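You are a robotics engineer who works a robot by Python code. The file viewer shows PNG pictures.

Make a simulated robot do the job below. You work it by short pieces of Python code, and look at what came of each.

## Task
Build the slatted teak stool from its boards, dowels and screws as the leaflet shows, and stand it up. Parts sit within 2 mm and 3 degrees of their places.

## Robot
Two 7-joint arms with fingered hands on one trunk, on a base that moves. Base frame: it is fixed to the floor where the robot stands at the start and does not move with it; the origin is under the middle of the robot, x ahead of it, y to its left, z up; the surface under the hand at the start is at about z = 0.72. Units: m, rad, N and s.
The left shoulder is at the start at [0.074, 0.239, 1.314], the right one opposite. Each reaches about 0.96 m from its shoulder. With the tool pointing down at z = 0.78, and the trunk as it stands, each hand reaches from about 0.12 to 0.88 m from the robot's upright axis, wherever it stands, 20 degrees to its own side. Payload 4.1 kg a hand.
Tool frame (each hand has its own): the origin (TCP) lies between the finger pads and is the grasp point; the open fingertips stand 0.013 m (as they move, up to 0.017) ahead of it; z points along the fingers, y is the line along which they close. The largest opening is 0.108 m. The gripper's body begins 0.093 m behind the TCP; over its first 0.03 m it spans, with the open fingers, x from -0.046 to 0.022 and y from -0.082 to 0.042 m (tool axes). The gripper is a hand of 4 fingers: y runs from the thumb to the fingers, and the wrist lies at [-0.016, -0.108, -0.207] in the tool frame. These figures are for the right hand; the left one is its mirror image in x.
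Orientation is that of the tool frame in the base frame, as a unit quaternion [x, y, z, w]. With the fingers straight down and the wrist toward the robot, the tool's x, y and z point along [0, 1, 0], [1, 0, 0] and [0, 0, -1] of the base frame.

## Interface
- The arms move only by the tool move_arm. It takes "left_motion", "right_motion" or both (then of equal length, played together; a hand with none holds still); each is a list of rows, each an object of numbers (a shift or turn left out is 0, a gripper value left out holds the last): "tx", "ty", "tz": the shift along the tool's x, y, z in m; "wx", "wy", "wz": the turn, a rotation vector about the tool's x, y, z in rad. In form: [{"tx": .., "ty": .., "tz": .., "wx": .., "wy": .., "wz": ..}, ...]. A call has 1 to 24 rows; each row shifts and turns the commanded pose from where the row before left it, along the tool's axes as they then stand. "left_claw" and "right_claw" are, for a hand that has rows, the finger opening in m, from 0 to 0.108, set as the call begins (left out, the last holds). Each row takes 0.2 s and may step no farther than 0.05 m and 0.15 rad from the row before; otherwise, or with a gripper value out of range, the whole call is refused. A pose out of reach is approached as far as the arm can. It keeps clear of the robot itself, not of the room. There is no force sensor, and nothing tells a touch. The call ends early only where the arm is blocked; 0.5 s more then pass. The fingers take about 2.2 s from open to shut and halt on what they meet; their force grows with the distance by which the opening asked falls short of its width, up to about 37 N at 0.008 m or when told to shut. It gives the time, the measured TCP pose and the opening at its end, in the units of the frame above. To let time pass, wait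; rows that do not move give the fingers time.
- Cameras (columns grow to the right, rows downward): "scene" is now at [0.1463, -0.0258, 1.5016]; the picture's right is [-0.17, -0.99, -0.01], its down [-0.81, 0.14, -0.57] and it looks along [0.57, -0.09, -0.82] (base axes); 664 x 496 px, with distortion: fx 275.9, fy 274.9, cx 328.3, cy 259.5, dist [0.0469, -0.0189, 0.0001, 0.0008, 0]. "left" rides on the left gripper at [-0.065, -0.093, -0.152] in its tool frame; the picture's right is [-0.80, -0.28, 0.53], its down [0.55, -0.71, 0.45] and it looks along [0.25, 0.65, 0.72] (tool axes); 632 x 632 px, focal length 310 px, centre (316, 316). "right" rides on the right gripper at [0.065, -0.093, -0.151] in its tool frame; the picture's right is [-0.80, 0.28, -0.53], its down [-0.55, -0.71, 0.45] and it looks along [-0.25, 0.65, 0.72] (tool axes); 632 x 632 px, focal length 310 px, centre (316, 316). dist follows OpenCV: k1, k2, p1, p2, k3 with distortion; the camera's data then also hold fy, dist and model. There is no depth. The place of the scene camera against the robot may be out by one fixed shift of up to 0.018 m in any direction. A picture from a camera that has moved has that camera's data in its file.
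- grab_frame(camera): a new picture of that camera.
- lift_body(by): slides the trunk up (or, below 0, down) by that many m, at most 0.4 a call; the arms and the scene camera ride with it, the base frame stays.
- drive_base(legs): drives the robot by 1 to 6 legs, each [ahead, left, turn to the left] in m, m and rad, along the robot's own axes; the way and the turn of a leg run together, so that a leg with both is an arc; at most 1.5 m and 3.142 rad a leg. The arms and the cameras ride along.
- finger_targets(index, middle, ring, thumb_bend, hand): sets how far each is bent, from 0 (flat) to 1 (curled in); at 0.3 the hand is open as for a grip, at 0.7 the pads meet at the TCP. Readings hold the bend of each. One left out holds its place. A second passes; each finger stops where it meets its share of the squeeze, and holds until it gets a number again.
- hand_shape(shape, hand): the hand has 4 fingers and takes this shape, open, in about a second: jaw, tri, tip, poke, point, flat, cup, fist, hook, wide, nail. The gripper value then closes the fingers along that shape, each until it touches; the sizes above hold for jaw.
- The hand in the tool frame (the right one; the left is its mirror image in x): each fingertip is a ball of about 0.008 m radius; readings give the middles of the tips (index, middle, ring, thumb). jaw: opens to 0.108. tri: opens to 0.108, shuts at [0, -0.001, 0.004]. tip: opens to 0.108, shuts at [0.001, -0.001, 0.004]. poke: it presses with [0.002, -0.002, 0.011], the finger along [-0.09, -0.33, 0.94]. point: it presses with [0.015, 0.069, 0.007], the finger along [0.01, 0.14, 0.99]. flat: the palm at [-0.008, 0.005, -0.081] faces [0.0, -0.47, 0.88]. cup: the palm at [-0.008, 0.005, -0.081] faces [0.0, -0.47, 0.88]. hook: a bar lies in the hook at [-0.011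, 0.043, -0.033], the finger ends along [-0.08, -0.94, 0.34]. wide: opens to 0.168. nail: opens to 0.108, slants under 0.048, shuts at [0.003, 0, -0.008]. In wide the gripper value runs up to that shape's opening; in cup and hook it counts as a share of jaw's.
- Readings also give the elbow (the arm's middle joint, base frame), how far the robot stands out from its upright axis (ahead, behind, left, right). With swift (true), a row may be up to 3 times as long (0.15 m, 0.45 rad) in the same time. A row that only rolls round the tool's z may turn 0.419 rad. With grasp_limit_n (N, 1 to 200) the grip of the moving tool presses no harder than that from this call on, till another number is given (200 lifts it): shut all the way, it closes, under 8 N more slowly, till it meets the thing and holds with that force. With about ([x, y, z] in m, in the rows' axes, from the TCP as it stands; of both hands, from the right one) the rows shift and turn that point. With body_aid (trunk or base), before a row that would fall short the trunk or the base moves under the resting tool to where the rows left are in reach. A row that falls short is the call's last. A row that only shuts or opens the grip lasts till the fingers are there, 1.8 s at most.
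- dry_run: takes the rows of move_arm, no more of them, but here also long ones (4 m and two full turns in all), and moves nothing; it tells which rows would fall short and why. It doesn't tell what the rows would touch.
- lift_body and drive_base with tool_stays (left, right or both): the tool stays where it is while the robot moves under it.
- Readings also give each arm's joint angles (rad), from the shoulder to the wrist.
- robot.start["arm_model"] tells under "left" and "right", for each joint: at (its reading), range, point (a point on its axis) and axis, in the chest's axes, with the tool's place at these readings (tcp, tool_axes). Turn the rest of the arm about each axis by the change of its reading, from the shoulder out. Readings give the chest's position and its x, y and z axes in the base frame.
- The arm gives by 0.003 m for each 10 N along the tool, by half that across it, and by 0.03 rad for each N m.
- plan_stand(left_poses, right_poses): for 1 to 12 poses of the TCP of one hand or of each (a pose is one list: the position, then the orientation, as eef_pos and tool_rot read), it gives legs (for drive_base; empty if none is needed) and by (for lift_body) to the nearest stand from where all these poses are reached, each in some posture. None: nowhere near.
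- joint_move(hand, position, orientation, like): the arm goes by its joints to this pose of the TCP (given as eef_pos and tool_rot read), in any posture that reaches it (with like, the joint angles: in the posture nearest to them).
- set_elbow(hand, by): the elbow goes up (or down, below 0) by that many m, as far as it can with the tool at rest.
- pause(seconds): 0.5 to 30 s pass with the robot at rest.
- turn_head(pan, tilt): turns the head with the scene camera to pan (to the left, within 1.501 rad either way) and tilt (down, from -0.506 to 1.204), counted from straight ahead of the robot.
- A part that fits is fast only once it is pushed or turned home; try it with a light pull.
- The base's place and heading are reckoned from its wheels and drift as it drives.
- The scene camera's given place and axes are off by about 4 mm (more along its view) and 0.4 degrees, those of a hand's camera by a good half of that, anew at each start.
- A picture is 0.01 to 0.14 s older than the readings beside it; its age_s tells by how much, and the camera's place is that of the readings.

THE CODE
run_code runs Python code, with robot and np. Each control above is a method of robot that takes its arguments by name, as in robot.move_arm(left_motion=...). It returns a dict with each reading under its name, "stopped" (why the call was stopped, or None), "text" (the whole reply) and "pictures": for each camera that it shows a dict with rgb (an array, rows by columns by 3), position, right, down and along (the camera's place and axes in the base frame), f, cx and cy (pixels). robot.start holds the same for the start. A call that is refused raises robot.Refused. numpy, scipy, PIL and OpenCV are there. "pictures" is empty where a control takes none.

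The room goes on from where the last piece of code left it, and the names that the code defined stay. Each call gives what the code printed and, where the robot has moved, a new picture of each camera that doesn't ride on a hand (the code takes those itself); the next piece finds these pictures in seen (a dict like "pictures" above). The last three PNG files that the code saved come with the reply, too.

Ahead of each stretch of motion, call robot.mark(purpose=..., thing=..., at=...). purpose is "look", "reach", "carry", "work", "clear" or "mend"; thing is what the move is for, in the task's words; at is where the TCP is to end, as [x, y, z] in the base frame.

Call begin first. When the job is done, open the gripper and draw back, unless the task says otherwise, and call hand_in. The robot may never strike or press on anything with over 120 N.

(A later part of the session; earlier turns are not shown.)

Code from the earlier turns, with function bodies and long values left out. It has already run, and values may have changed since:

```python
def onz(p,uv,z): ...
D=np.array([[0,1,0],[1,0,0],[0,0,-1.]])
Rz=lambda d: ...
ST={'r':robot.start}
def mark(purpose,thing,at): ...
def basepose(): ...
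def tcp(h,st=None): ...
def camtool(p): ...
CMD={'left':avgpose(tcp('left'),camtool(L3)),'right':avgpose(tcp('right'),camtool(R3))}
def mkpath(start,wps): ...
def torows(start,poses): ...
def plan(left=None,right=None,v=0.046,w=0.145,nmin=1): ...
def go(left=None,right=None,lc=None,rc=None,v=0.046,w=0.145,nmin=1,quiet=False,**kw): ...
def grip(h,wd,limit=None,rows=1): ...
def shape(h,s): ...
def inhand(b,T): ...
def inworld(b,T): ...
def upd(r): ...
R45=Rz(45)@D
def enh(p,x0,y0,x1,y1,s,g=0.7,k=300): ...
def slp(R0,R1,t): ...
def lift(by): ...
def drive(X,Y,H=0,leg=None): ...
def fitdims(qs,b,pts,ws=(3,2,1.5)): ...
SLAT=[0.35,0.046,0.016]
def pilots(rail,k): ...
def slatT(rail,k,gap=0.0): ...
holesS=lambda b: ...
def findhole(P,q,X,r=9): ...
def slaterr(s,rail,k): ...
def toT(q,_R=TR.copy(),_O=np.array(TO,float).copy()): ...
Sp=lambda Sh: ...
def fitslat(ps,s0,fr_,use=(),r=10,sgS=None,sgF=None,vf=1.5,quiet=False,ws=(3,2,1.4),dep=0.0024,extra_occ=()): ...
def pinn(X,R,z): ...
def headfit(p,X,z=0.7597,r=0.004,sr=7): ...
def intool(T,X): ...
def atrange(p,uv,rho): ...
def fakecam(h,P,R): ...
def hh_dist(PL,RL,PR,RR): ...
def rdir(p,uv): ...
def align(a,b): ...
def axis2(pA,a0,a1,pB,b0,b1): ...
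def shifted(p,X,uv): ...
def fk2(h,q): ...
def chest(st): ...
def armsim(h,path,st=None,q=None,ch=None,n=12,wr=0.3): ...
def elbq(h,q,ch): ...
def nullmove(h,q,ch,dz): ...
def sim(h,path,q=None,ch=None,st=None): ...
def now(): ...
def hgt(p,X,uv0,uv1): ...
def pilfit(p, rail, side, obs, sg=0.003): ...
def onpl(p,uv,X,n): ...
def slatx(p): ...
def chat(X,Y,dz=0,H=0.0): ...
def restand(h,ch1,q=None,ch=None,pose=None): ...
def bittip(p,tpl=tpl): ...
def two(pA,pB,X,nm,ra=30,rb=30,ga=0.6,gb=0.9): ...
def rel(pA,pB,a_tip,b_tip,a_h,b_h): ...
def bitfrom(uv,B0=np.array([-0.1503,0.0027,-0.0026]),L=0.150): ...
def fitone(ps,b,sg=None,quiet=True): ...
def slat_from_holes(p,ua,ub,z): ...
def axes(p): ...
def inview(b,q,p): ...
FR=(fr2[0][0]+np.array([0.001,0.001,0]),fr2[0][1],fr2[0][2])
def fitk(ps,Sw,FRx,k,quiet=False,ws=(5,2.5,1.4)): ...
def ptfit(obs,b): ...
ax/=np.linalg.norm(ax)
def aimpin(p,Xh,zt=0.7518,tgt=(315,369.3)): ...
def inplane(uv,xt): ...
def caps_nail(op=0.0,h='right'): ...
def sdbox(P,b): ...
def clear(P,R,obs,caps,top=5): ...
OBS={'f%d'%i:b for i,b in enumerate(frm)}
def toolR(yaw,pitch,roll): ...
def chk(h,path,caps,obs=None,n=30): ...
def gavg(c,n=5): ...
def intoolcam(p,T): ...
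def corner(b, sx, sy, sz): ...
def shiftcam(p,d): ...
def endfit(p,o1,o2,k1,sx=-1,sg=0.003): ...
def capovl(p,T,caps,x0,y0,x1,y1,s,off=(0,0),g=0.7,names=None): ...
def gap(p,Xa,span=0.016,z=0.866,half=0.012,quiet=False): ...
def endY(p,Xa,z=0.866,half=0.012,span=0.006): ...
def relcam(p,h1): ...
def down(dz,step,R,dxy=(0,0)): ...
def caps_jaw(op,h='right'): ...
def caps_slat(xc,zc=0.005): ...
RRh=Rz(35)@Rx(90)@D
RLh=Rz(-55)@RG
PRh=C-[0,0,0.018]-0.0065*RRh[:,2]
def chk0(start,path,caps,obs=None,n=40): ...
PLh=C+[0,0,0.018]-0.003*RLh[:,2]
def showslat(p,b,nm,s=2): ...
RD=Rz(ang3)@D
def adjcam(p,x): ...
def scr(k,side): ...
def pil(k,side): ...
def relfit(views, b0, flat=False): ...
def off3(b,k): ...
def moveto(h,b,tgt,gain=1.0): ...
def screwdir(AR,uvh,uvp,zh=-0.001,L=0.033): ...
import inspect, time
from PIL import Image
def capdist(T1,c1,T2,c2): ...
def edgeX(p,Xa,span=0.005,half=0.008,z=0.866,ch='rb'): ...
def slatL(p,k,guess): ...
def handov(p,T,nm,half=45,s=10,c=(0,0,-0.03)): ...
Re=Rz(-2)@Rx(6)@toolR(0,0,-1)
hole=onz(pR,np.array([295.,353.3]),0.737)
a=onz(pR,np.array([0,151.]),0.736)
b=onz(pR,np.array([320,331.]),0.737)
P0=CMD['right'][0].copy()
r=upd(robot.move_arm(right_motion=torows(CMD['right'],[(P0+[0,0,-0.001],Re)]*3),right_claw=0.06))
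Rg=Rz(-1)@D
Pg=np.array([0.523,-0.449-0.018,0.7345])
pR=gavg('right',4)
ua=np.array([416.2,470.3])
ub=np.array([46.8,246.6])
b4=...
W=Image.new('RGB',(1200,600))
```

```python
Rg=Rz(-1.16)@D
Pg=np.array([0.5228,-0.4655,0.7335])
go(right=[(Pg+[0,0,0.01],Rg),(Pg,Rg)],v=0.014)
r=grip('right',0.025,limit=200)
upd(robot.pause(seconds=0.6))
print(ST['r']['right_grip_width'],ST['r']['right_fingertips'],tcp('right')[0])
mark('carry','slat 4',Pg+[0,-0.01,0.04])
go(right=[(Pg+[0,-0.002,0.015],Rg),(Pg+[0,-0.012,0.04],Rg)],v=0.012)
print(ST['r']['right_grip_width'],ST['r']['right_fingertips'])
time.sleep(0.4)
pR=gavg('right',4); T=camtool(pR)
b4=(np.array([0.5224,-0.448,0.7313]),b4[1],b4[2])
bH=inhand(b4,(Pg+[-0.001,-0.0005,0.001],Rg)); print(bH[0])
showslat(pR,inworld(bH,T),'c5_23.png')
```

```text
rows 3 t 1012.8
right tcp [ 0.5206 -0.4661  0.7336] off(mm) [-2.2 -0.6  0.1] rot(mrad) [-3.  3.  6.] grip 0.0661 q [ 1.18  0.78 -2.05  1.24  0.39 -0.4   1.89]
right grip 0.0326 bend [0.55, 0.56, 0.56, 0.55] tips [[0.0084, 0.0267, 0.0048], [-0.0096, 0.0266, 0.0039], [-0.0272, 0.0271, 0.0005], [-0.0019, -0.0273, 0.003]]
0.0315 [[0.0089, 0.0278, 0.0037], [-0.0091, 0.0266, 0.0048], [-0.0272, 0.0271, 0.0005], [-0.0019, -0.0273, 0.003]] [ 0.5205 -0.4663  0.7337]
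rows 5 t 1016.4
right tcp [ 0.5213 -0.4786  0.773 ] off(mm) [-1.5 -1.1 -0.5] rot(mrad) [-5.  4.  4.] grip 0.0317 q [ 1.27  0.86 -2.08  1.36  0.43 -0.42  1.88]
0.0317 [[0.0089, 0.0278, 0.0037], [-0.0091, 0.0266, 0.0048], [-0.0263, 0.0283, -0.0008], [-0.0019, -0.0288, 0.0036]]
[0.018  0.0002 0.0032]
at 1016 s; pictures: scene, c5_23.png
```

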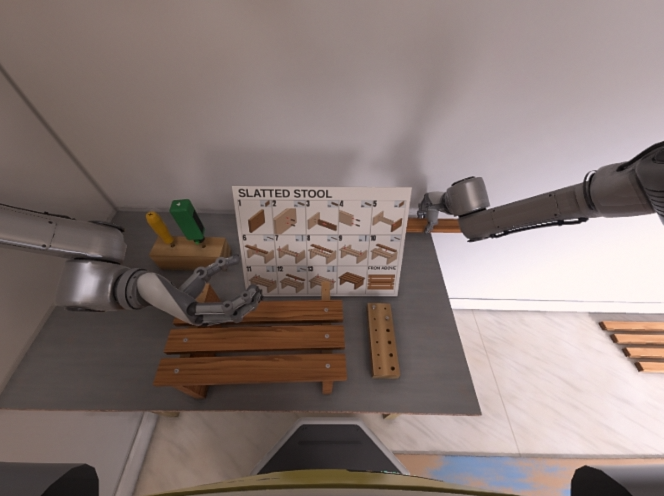

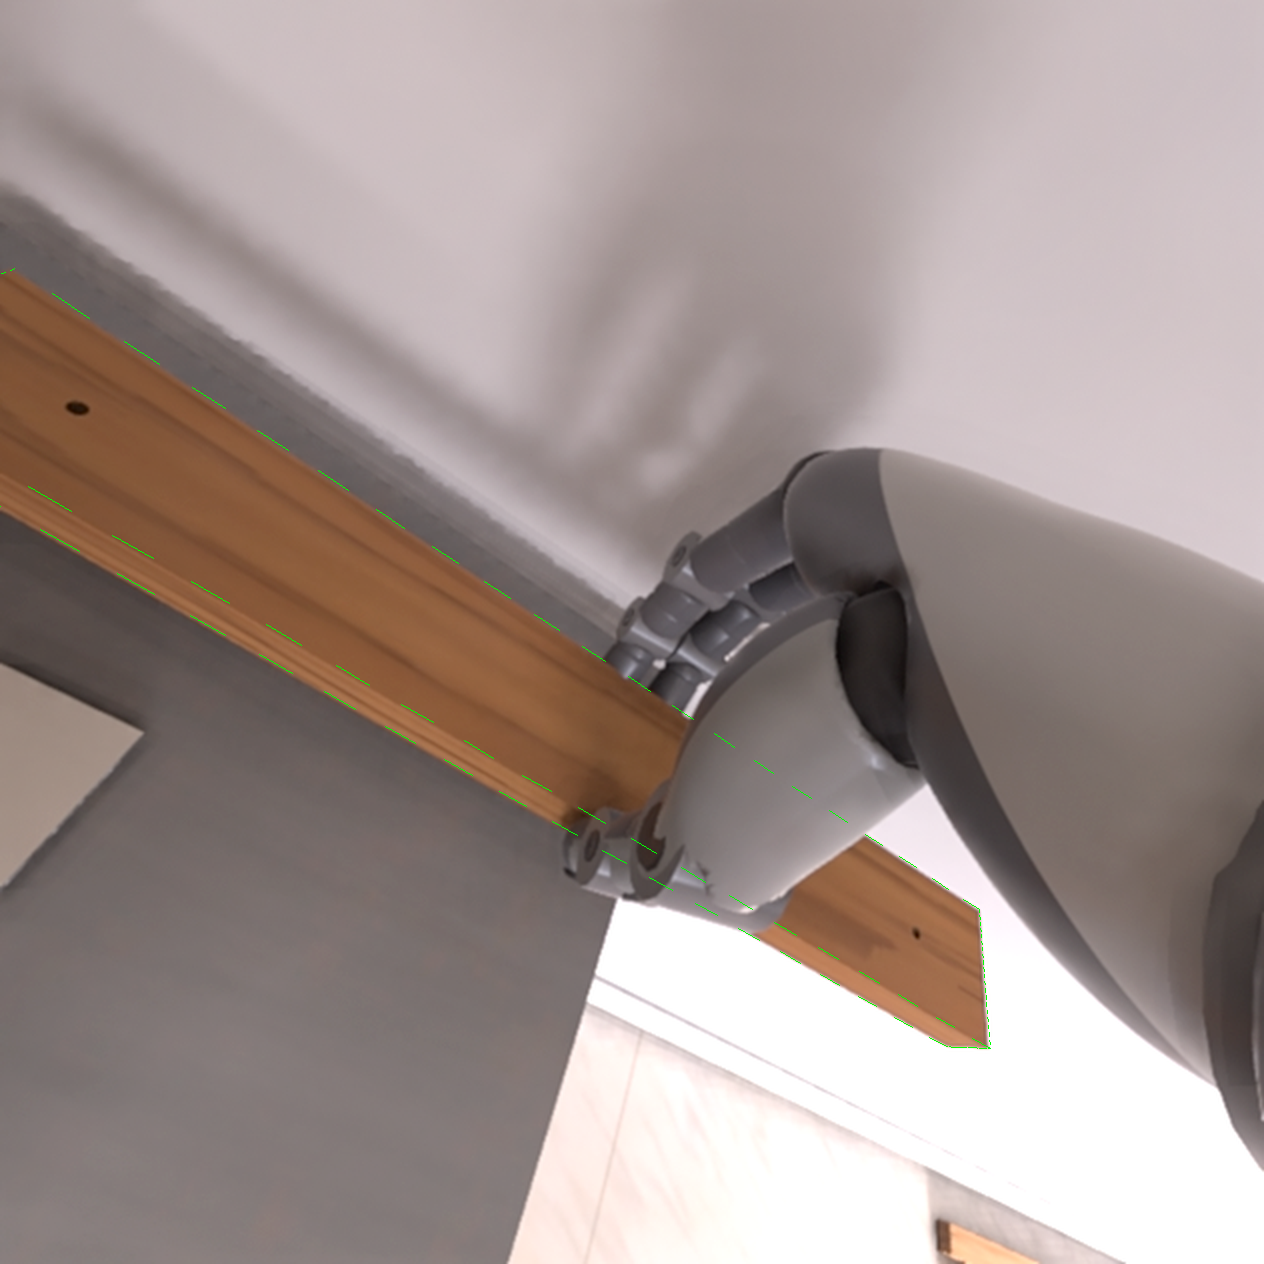

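```python
offs=np.array([0.0875,-0.036,0]); PRh4=PRh+offs; PLh4=PLh+offs
capsC=caps_jaw(0.046)+caps_slat(0.018,0.003)
p1=[(np.array([0.518,-0.53,0.80]),Rg),(np.array([0.50,-0.595,0.83]),Rg)]
chk('right',p1,capsC,OBS)
q=sim('right',p1,st=now())
sv=CMD['right']; CMD['right']=(p1[-1][0]+[0,0,0.12],Rg)
p2=[(np.array([0.42,-0.57,0.99]),slp(Rg,RRh,0.12)),(np.array([0.32,-0.42,1.05]),slp(Rg,RRh,0.45)),(np.array([0.26,-0.24,1.075]),slp(Rg,RRh,0.85)),(PRh4,RRh)]
chk('right',p2,capsC,OBS,n=50)
sim('right',p2,q=q,ch=chat(*basepose()[:2],0.12),st=now())
f=mkpath(CMD['right'],p2)
TL=(CMD['left'][0]+[0,0,0.12],CMD['left'][1])
print(min(capdist(a,capsC,TL,caps_jaw(0.07,'left')) for a in f(np.linspace(0,1,30))),TL[0],PLh4-0.085*RLh[:,2])
CMD['right']=sv
```

```text
[((24.5, 'cam', 'leaf'), np.float64(0.0)), ((28.6, 'cam', 'leaf'), np.float64(0.03)), ((32.8, 'cam', 'leaf'), np.float64(0.07)), ((37.0, 'cam', 'leaf'), np.float64(0.1)), ((39.7, 'f2', 'wall'), np.float64(0.14)), ((40.0, 'f2', 'wall'), np.float64(0.17))]
  [ 0.518 -0.53   0.8  ] [ 1.29  0.94 -2.12  1.33  0.47 -0.3   1.83] elb [ 0.174 -0.618  1.238] wr [ 0.41 -0.54  1.01] mg 0.44 j3
  [ 0.5   -0.595  0.83 ] [ 1.32  1.08 -2.16  1.38  0.46 -0.21  1.79] elb [ 0.147 -0.653  1.266] wr [ 0.39 -0.61  1.04] mg 0.41 j3
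[((20.4, 'slat', 'leaf'), np.float64(0.1)), ((21.5, 'slat', 'leaf'), np.float64(0.08)), ((24.9, 'slat', 'leaf'), np.float64(0.06)), ((26.8, 'slat', 'leaf'), np.float64(0.12)), ((27.8, 'slat', 'leaf'), np.float64(0.04)), ((31.1, 'slat', 'leaf'), np.float64(0.02))]
  [ 0.42 -0.57  0.99] [ 1.36  1.29 -2.15  1.67  0.42 -0.12  1.79] elb [ 0.091 -0.7    1.43 ] wr [ 0.33 -0.63  1.2 ] mg 0.41 j3
  [ 0.32 -0.42  1.05] [ 1.36  1.38 -2.1   1.95  0.5   0.18  1.84] elb [ 0.064 -0.717  1.442] wr [ 0.27 -0.58  1.21] mg 0.47 j3
  [ 0.26  -0.24   1.075] [ 1.08  1.1  -1.83  1.94  0.7   0.53  1.78] elb [ 0.118 -0.678  1.334] wr [ 0.27 -0.47  1.11] mg 0.57 j4
  [ 0.231 -0.101  1.072] [ 0.95  0.78 -1.67  1.87  0.82  0.51  1.68] elb [ 0.153 -0.601  1.236] wr [ 0.26 -0.33  1.06] mg 0.64 j4
(0.0697, 'slat', 'th1') [ 0.1748 -0.029   1.1173] [ 0.177  -0.0239  1.108 ]
at 1016 s; pictures: none, as the robot has not moved
```

```python
mark('carry','slat 4',PRh4)
go(right=p1,v=0.03)
lift(0.12)
p2=[(np.array([0.45,-0.595,1.0]),slp(Rg,RRh,0.13)),(np.array([0.33,-0.45,1.06]),slp(Rg,RRh,0.45)),(np.array([0.26,-0.25,1.078]),slp(Rg,RRh,0.85)),(PRh4,RRh)]
chk('right',p2,capsC,OBS,n=50)
go(right=p2,left=[(PLh4-0.085*RLh[:,2],RLh)],v=0.04,w=0.11)
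print(ST['r']['right_grip_width'],ST['r']['right_fingertips'])
time.sleep(0.5)
pR=gavg('right',4); pL=gavg('left',4); T=camtool(pR); TLf=camtool(pL)
showslat(pR,inworld(bH,T),'c5_24.png'); showslat(pL,inworld(bH,T),'c5_25.png')
print(inhand(inworld(bH,T),TLf)[:2])
```

```text
rows 6 t 1018.1
right tcp [ 0.498  -0.5959  0.8308] off(mm) [-2.  -0.9  0.8] rot(mrad) [-1.  4.  4.] grip 0.0317 q [ 1.31  1.1  -2.13  1.43  0.41 -0.26  1.8 ]
chest 1.2489 1.3646 None
left tcp [ 0.1723 -0.0261  1.1183] off(mm) [-2.6  2.9  1. ] rot(mrad) [0. 0. 0.] grip 0.0686 q [ 1.42  1.33 -2.18  2.07 -2.53 -0.94  1.96]
right tcp [ 0.5001 -0.5963  0.9498] off(mm) [ 0.1 -1.3 -0.2] rot(mrad) [-3.  5.  4.] grip 0.032 q [ 1.32  1.1  -2.15  1.43  0.4  -0.24  1.82]
[((32.3, 'slat', 'leaf'), np.float64(0.04)), ((32.6, 'slat', 'leaf'), np.float64(0.02)), ((34.3, 'slat', 'leaf'), np.float64(0.06)), ((39.5, 'slat', 'leaf'), np.float64(0.08)), ((40.0, 'slat', 'leaf'), np.float64(0.0)), ((47.5, 'slat', 'leaf'), np.float64(0.1))]
rows 21 t 1025.0
left tcp [ 0.1756 -0.0231  1.1097] off(mm) [-1.5  0.9  1.7] rot(mrad) [ 0. -3. -4.] grip 0.0686 q [ 1.4   1.31 -2.18  2.05 -2.54 -0.95  1.96]
right tcp [ 0.227  -0.1041  1.0721] off(mm) [-4.3 -2.8  0.1] rot(mrad) [-3. -1.  1.] grip 0.0322 q [ 0.96  0.79 -1.7   1.92  0.9   0.49  1.59]
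0.0322 [[0.0082, 0.0269, 0.0039], [-0.0103, 0.0266, 0.0041], [-0.0265, 0.0269, 0.0004], [-0.0016, -0.0289, 0.0023]]
(array([-0.0189,  0.005 ,  0.0919]), array([[ 1.    ,  0.0049,  0.0019],
       [-0.0049,  1.    , -0.0041],
       [-0.0019,  0.0041,  1.    ]]))
at 1025 s; pictures: scene, c5_24.png, c5_25.png
```

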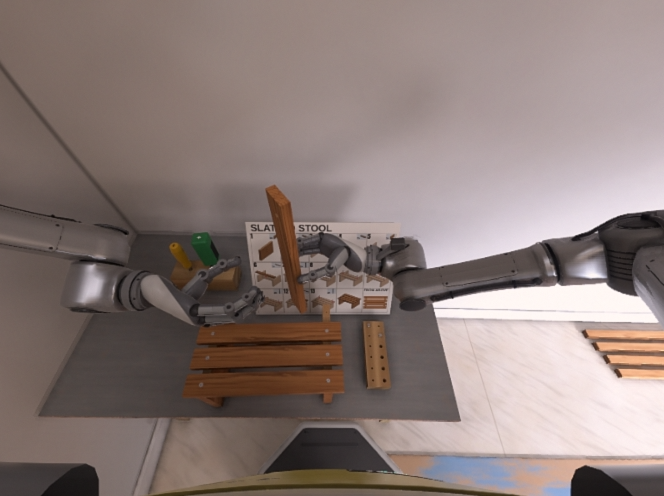

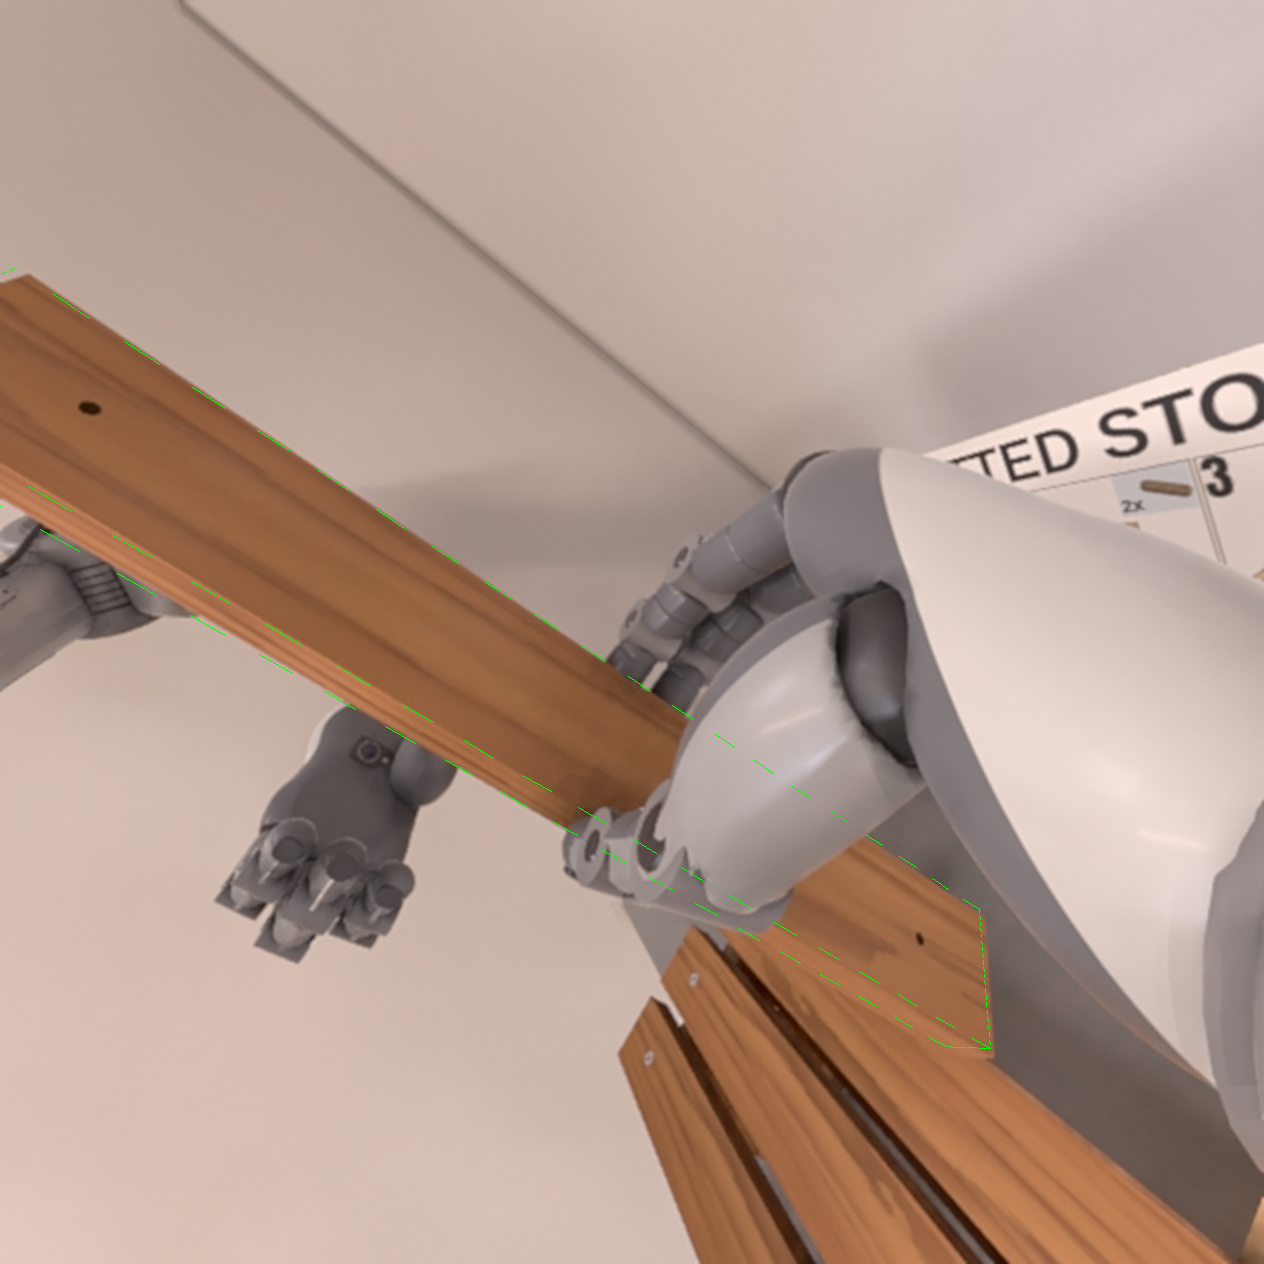

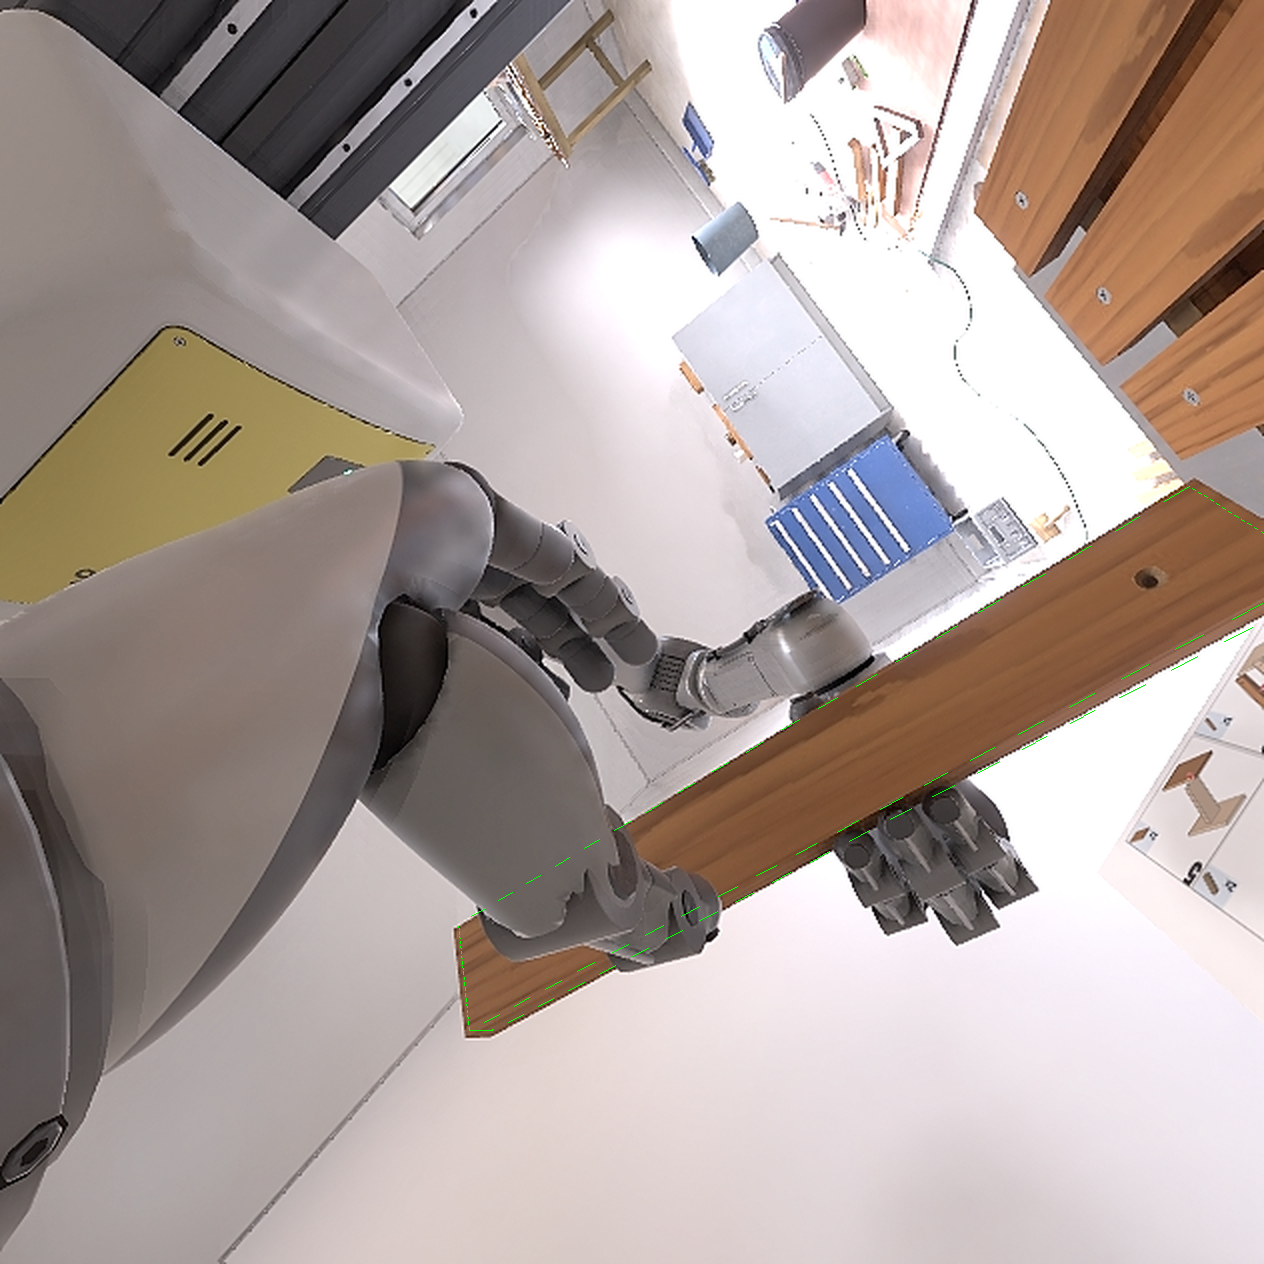

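```python
bL=inhand(inworld(bH,T),TLf)
d=TLf[1]@(bL[0]-np.array([-0.018,0,0.0035])); P0=CMD['left'][0].copy(); P1=P0+d; print(P1,PLh4)
mark('reach','slat 4',P1)
go(left=[(P1-0.04*RLh[:,2],RLh),(P1-0.012*RLh[:,2],RLh),(P1,RLh)],v=0.02)
time.sleep(0.4)
pR=gavg('right',4); pL=gavg('left',4); T=camtool(pR); TLf=camtool(pL)
print(inhand(inworld(bH,T),TLf)[0])
showslat(pL,inworld(bH,T),'c5_26.png'); enh(pR,200,250,400,460,4).save('c5_27.png')
```

```text
[ 0.2233 -0.0994  1.1072] [ 0.2258 -0.0935  1.108 ]
rows 6 t 1026.7
left tcp [ 0.2214 -0.0976  1.1072] off(mm) [-1.9  1.8  0. ] rot(mrad) [ 0. -3. -4.] grip 0.0686 q [ 1.39  1.13 -2.06  1.97 -2.4  -0.85  1.95]
[-0.0168 -0.0001  0.005 ]
at 1027 s; pictures: scene, c5_26.png, c5_27.png
```

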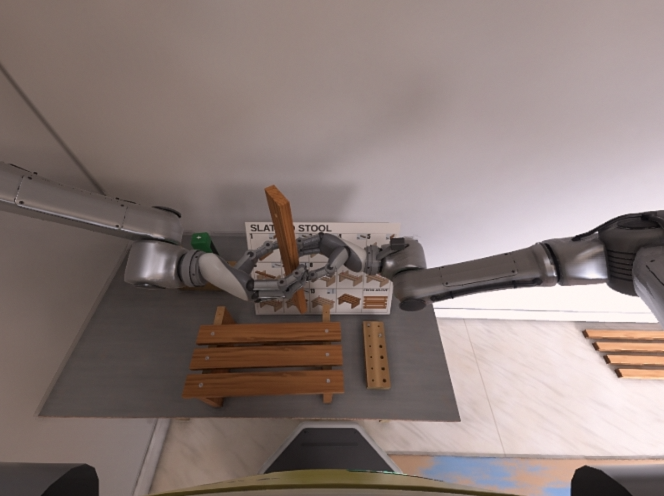

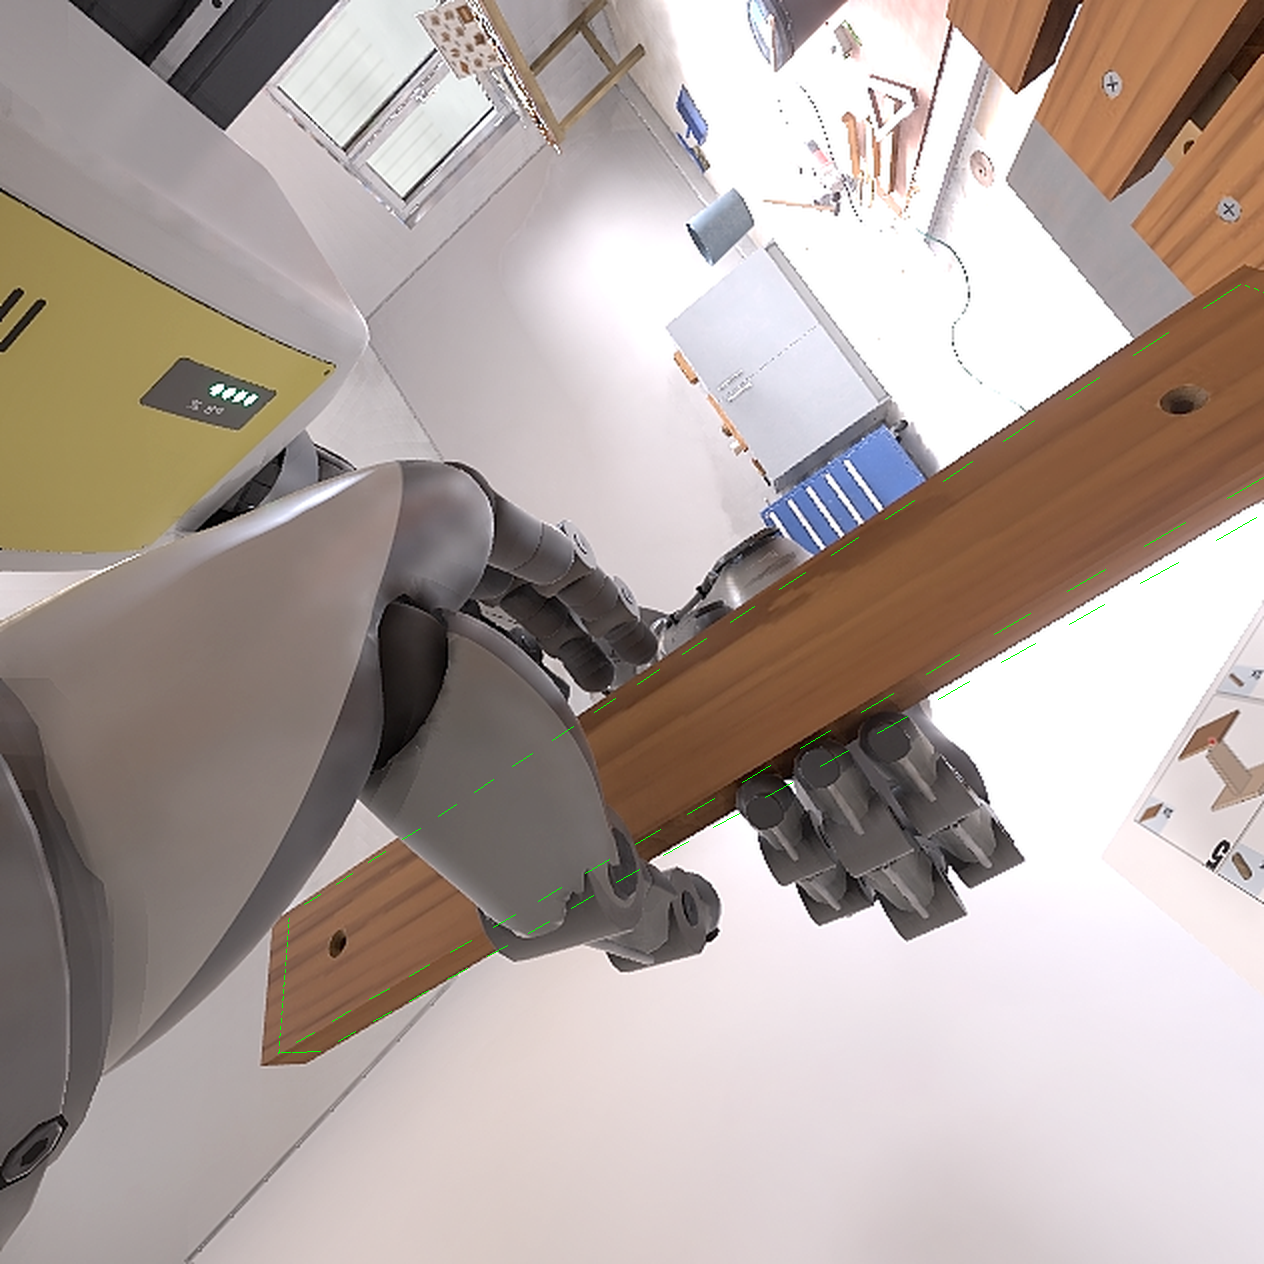

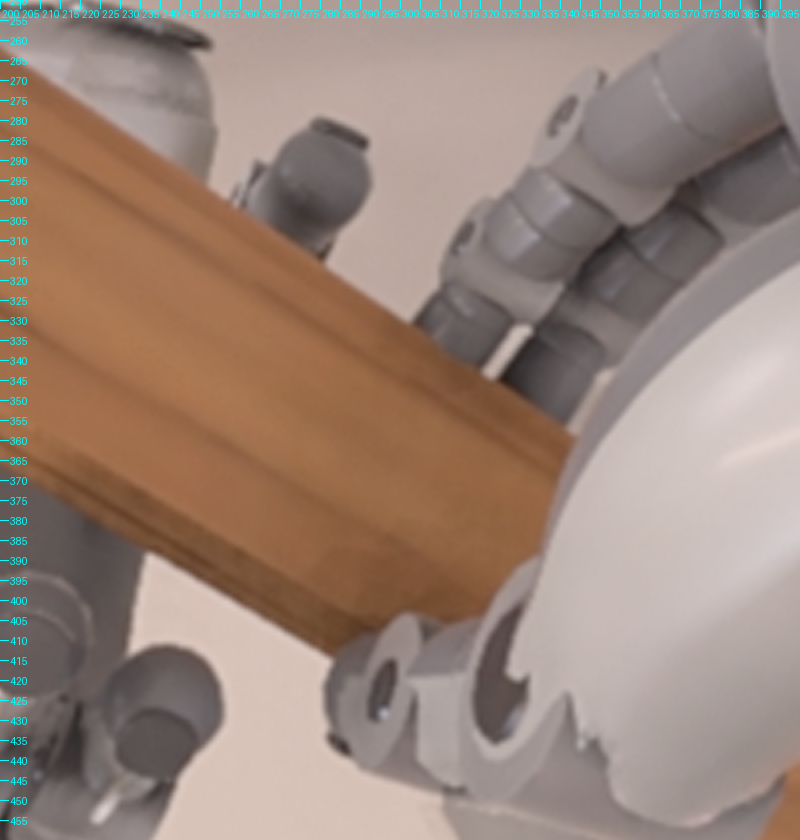

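```python
AL=intoolcam(pL,TLf)
for z in (-0.008,-0.006,-0.004):
    a=onz(AL,np.array([591.7,200.]),z); b=onz(AL,np.array([168.7,471.5]),z); print(z,np.linalg.norm(a-b),(a+b)/2,(a-b))
r=grip('left',0.025,limit=200)
upd(robot.pause(seconds=0.6))
r=ST['r']; print(r['left_grip_width'],r['left_fingertips'],r['right_grip_width'])
time.sleep(0.3)
pR=gavg('right',4); pL=gavg('left',4)
W=Image.new('RGB',(1600,840)); W.paste(enh(pR,200,250,400,460,4),(0,0)); W.paste(enh(pL,250,270,450,480,4),(800,0)); W.save('c5_28.png')
```

```text
-0.008 0.2823837916279983 [-0.017  -0.0009 -0.008 ] [-0.2824  0.0033  0.    ]
-0.006 0.2863040699119806 [-0.0164  0.0004 -0.006 ] [-0.2863  0.0033  0.    ]
-0.004 0.2902243481959629 [-0.0157  0.0016 -0.004 ] [-0.2902  0.0034  0.    ]
left grip 0.035 bend [0.56, 0.56, 0.56, 0.55] tips [[-0.0101, 0.0255, 0.0044], [0.0097, 0.0273, 0.0048], [0.0281, 0.0269, -0.0002], [0.0018, -0.0289, 0.0031]]
0.0348 [[-0.0095, 0.0256, 0.0042], [0.0086, 0.0261, 0.0037], [0.0272, 0.0262, 0.0], [0.0018, -0.0289, 0.0031]] 0.0322
at 1029 s; pictures: scene, c5_28.png
```

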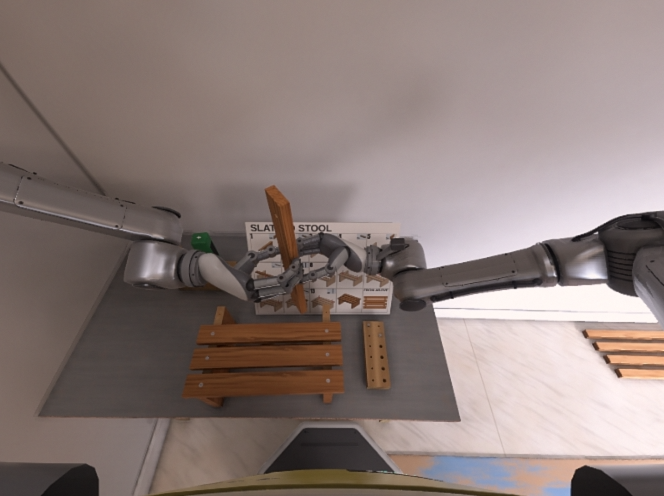

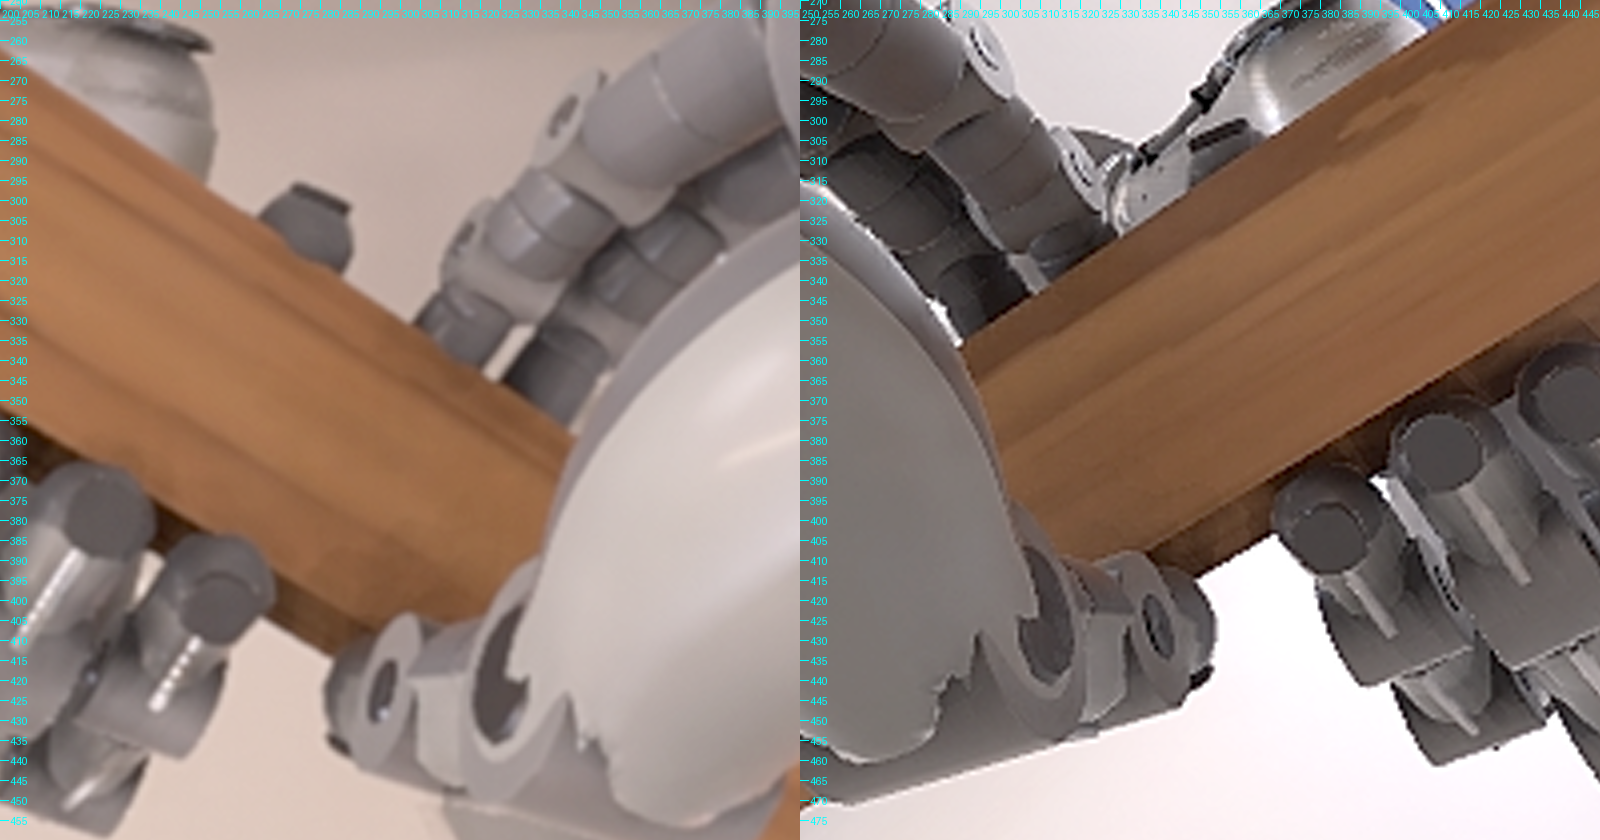

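```python
S4=slatT(FR,3,0); print(S4)
Pl=S4[0]+0.0085*ax+[0,0,0.03]-RD@np.array([-0.0175,0,0.001])
P0=CMD['left'][0]
pathL=[(P0+[-0.004,0.02,0.0],slp(RLh,RD,0.3)),(np.array([0.228,-0.03,1.01]),slp(RLh,RD,0.75)),(Pl+[0,0,0.03],RD),(Pl,RD)]
capsL=caps_jaw(0.046,'left')+caps_slat(-0.0175,0.001)
chk('left',pathL,capsL,OBS,n=50)
sim('left',pathL,st=now())
VR4=np.array([0.245,-0.325,0.925])
Pb=CMD['right'][0]-0.075*RRh[:,2]
pathR=[(Pb,RRh),(np.array([0.265,-0.28,1.02]),slp(RRh,R45,0.5)),(VR4,R45)]
chk('right',pathR,caps_jaw(0.07),OBS); sim('right',pathR,st=now())
f=mkpath(CMD['left'],pathL)
print(min(capdist(a,capsL,(VR4,R45),caps_jaw(0.108)) for a in f(np.linspace(0,1,30))))
```

```text
(array([ 0.2287, -0.0248,  0.8585]), array([[-0.0385, -0.9993, -0.0024],
       [ 0.9993, -0.0385, -0.0035],
       [ 0.0034, -0.0025,  1.    ]]), [0.35, 0.046, 0.016])
[((13.6, 'th1', 's3'), np.float64(1.0)), ((32.9, 'th1', 's3'), np.float64(0.98)), ((46.2, 'th1', 's3'), np.float64(0.96)), ((47.2, 'slat', 's3'), np.float64(0.08)), ((47.4, 'slat', 's3'), np.float64(0.1)), ((47.7, 'slat', 's3'), np.float64(0.02))]
  [ 0.219 -0.079  1.107] [ 1.03  1.21 -1.88  2.21 -1.59 -0.77  1.61] elb [0.087 0.382 1.316] wr [0.08 0.1  1.13] mg 0.30 j4
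  [ 0.228 -0.03   1.01 ] [ 0.76  1.   -1.74  2.42 -0.52 -1.39  1.47] elb [0.08  0.351 1.209] wr [0.05 0.02 1.15] mg 0.10 j4
  [ 0.237 -0.007  0.919] [ 0.7   0.92 -1.53  2.29  0.07 -1.47  1.74] elb [0.082 0.333 1.183] wr [0.13 0.01 1.13] mg 0.23 j4
  [ 0.237 -0.007  0.889] [ 0.67  0.9  -1.56  2.21  0.03 -1.42  1.75] elb [0.076 0.329 1.169] wr [0.13 0.01 1.1 ] mg 0.30 j4
[((88.5, 'f1', 'leaf'), np.float64(1.0)), ((91.2, 'f1', 'leaf'), np.float64(0.97)), ((93.9, 'f1', 'leaf'), np.float64(0.93)), ((96.6, 'f1', 'leaf'), np.float64(0.9)), ((99.3, 'f1', 'leaf'), np.float64(0.86)), ((101.9, 'f1', 'leaf'), np.float64(0.83))]
  [ 0.274 -0.163  1.072] [ 1.07  0.85 -1.85  1.74  0.8   0.76  1.8 ] elb [ 0.165 -0.606  1.283] wr [ 0.3  -0.39  1.06] mg 0.72 j3
  [ 0.265 -0.28   1.02 ] [ 1.24  1.14 -1.99  1.95  0.49  0.3   1.56] elb [ 0.126 -0.67   1.38 ] wr [ 0.28 -0.47  1.15] mg 0.57 j4
  [ 0.245 -0.325  0.925] [ 1.01  1.11 -1.86  2.15  0.03 -0.57  1.35] elb [ 0.105 -0.683  1.317] wr [ 0.18 -0.41  1.13] mg 0.36 j4
(0.067, 'slat', 'f1')
at 1029 s; pictures: none, as the robot has not moved
```

```python
mark('clear','slat 4',VR4)
r=grip('right',0.07)
print(ST['r']['left_grip_width'])
go(right=[(Pb,RRh)],v=0.03)
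pathL=[(P0+[0.008,0.02,0.002],slp(RLh,RD,0.3)),(np.array([0.255,-0.03,1.005]),slp(RLh,RD,0.75)),(Pl+[0.004,0,0.03],RD),(Pl,RD)]
pathR=pathR[1:]+[(VR4,R45)]*0
ps,rs,n=plan(pathL,pathR,0.04,0.1)
print(n,min(capdist(a,capsL,b,caps_jaw(0.07)) for a,b in zip(ps['left'],ps['right'])))
chk('left',pathL,capsL,OBS,n=50)
sim('left',pathL,st=now())
time.sleep(0.3); pL=gavg('left',3); TLf=camtool(pL); AL=intoolcam(pL,TLf)
bL=(np.array([-0.0175,-0.002,-0.0016]),np.eye(3),SLAT)
showslat(pL,inworld(bL,TLf),'c5_29.png')
```

```text
right grip 0.0728 bend [0.44, 0.44, 0.44, 0.43] tips [[0.0094, 0.0424, 0.0052], [-0.0107, 0.0429, 0.0047], [-0.0275, 0.0444, 0.0001], [-0.0041, -0.0428, 0.003]]
0.0343
rows 3 t 1031.8
right tcp [ 0.2726 -0.1639  1.0726] off(mm) [-1.6 -1.1  0.6] rot(mrad) [-4. -2.  0.] grip 0.0724 q [ 1.06  0.86 -1.83  1.79  0.81  0.71  1.76]
30 (0.0663, 'f1', 'th1')
[((13.6, 'th1', 's3'), np.float64(1.0)), ((33.7, 'th1', 's3'), np.float64(0.98)), ((47.1, 'th1', 's3'), np.float64(0.96)), ((48.2, 'slat', 's3'), np.float64(0.02)), ((48.3, 'slat', 's3'), np.float64(0.0)), ((49.1, 'slat', 's3'), np.float64(0.08))]
  [ 0.231 -0.079  1.109] [ 1.05  1.21 -1.87  2.19 -1.59 -0.76  1.64] elb [0.091 0.38  1.322] wr [0.09 0.1  1.14] mg 0.33 j4
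  [ 0.255 -0.03   1.005] [ 0.82  1.01 -1.74  2.35 -0.47 -1.33  1.52] elb [0.092 0.348 1.223] wr [0.08 0.02 1.15] mg 0.16 j4
  [ 0.241 -0.007  0.919] [ 0.74  0.93 -1.57  2.28  0.09 -1.45  1.77] elb [0.09  0.332 1.192] wr [0.13 0.01 1.13] mg 0.23 j4
  [ 0.237 -0.007  0.889] [ 0.7   0.9  -1.6   2.21  0.03 -1.41  1.78] elb [0.083 0.328 1.177] wr [0.13 0.01 1.1 ] mg 0.30 j4
at 1032 s; pictures: scene, c5_29.png
```

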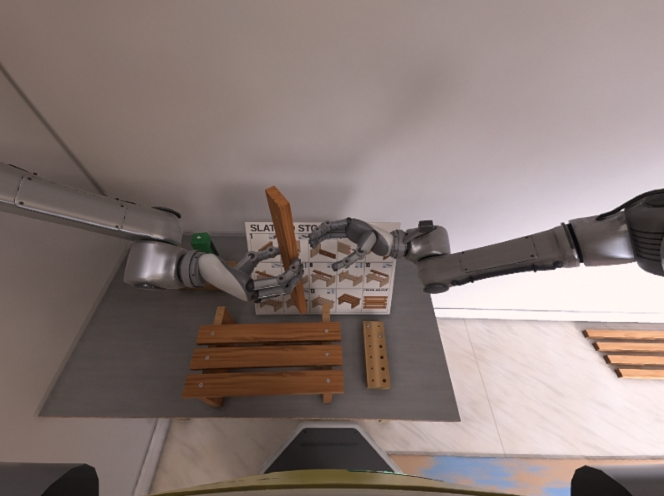

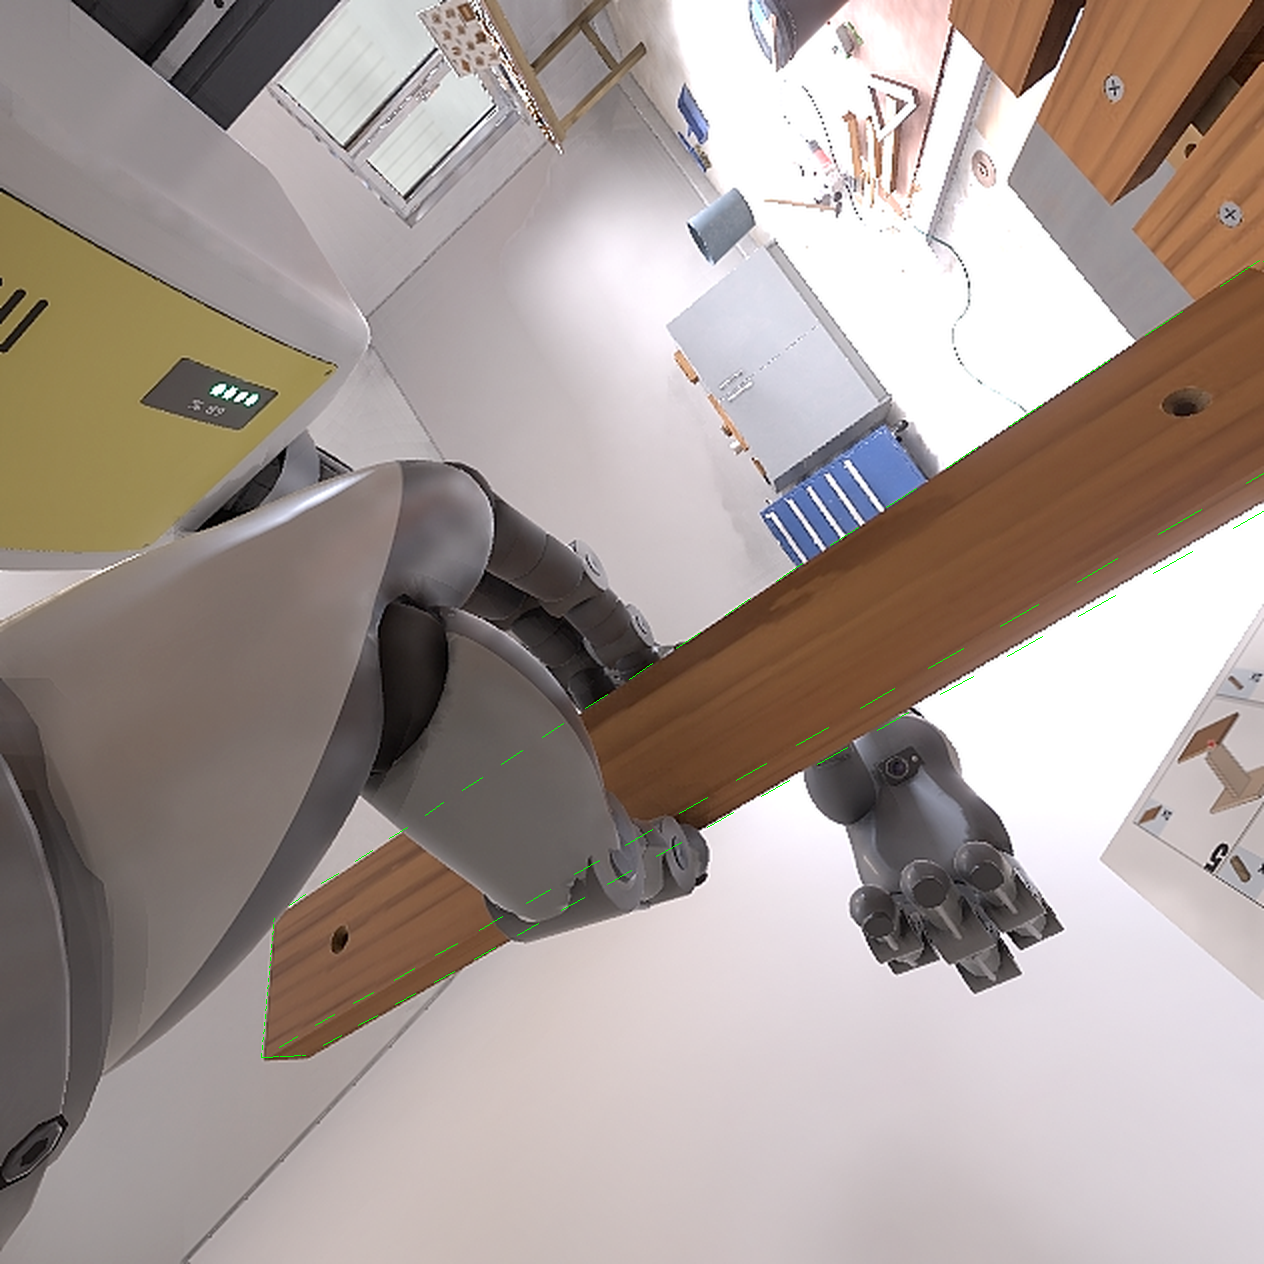

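```python
mark('carry','slat 4',Pl)
go(left=pathL,right=pathR,v=0.04,w=0.11)
shape('right','nail')
print(ST['r']['left_grip_width'],ST['r']['left_fingertips'])
time.sleep(0.4)
pL=gavg('left',5); pR=gavg('right',5); TLf=camtool(pL)
b0=inworld(bL,TLf); b0=(b0[0],b0[1]@np.diag([-1,1,-1.]),b0[2])
showslat(pL,[b0,slatT(FR,2,0)],'c5_30.png'); showslat(pR,[b0,slatT(FR,2,0)],'c5_31.png')
```

```text
rows 27 t 1038.2
left tcp [ 0.2343 -0.0067  0.8899] off(mm) [-2.3  0.2  0.4] rot(mrad) [ 4.  1. -2.] grip 0.0332 q [ 0.77  0.93 -1.72  2.22 -0.   -1.39  1.88]
right tcp [ 0.2435 -0.327   0.9261] off(mm) [-1.5 -2.   1.1] rot(mrad) [2. 2. 7.] grip 0.0724 q [ 1.01  1.1  -1.88  2.17 -0.   -0.61  1.38]
right nail 0.1038 [[0.0011, 0.0603, 0.004], [-0.0108, -0.0042, -0.0486], [-0.0264, -0.0076, -0.0551], [-0.0063, -0.0609, 0.0019]]
0.0332 [[-0.0095, 0.0256, 0.0042], [0.0093, 0.0263, 0.0037], [0.0272, 0.0262, 0.0], [0.0018, -0.0289, 0.0031]]
at 1039 s; pictures: scene, c5_30.png, c5_31.png
```

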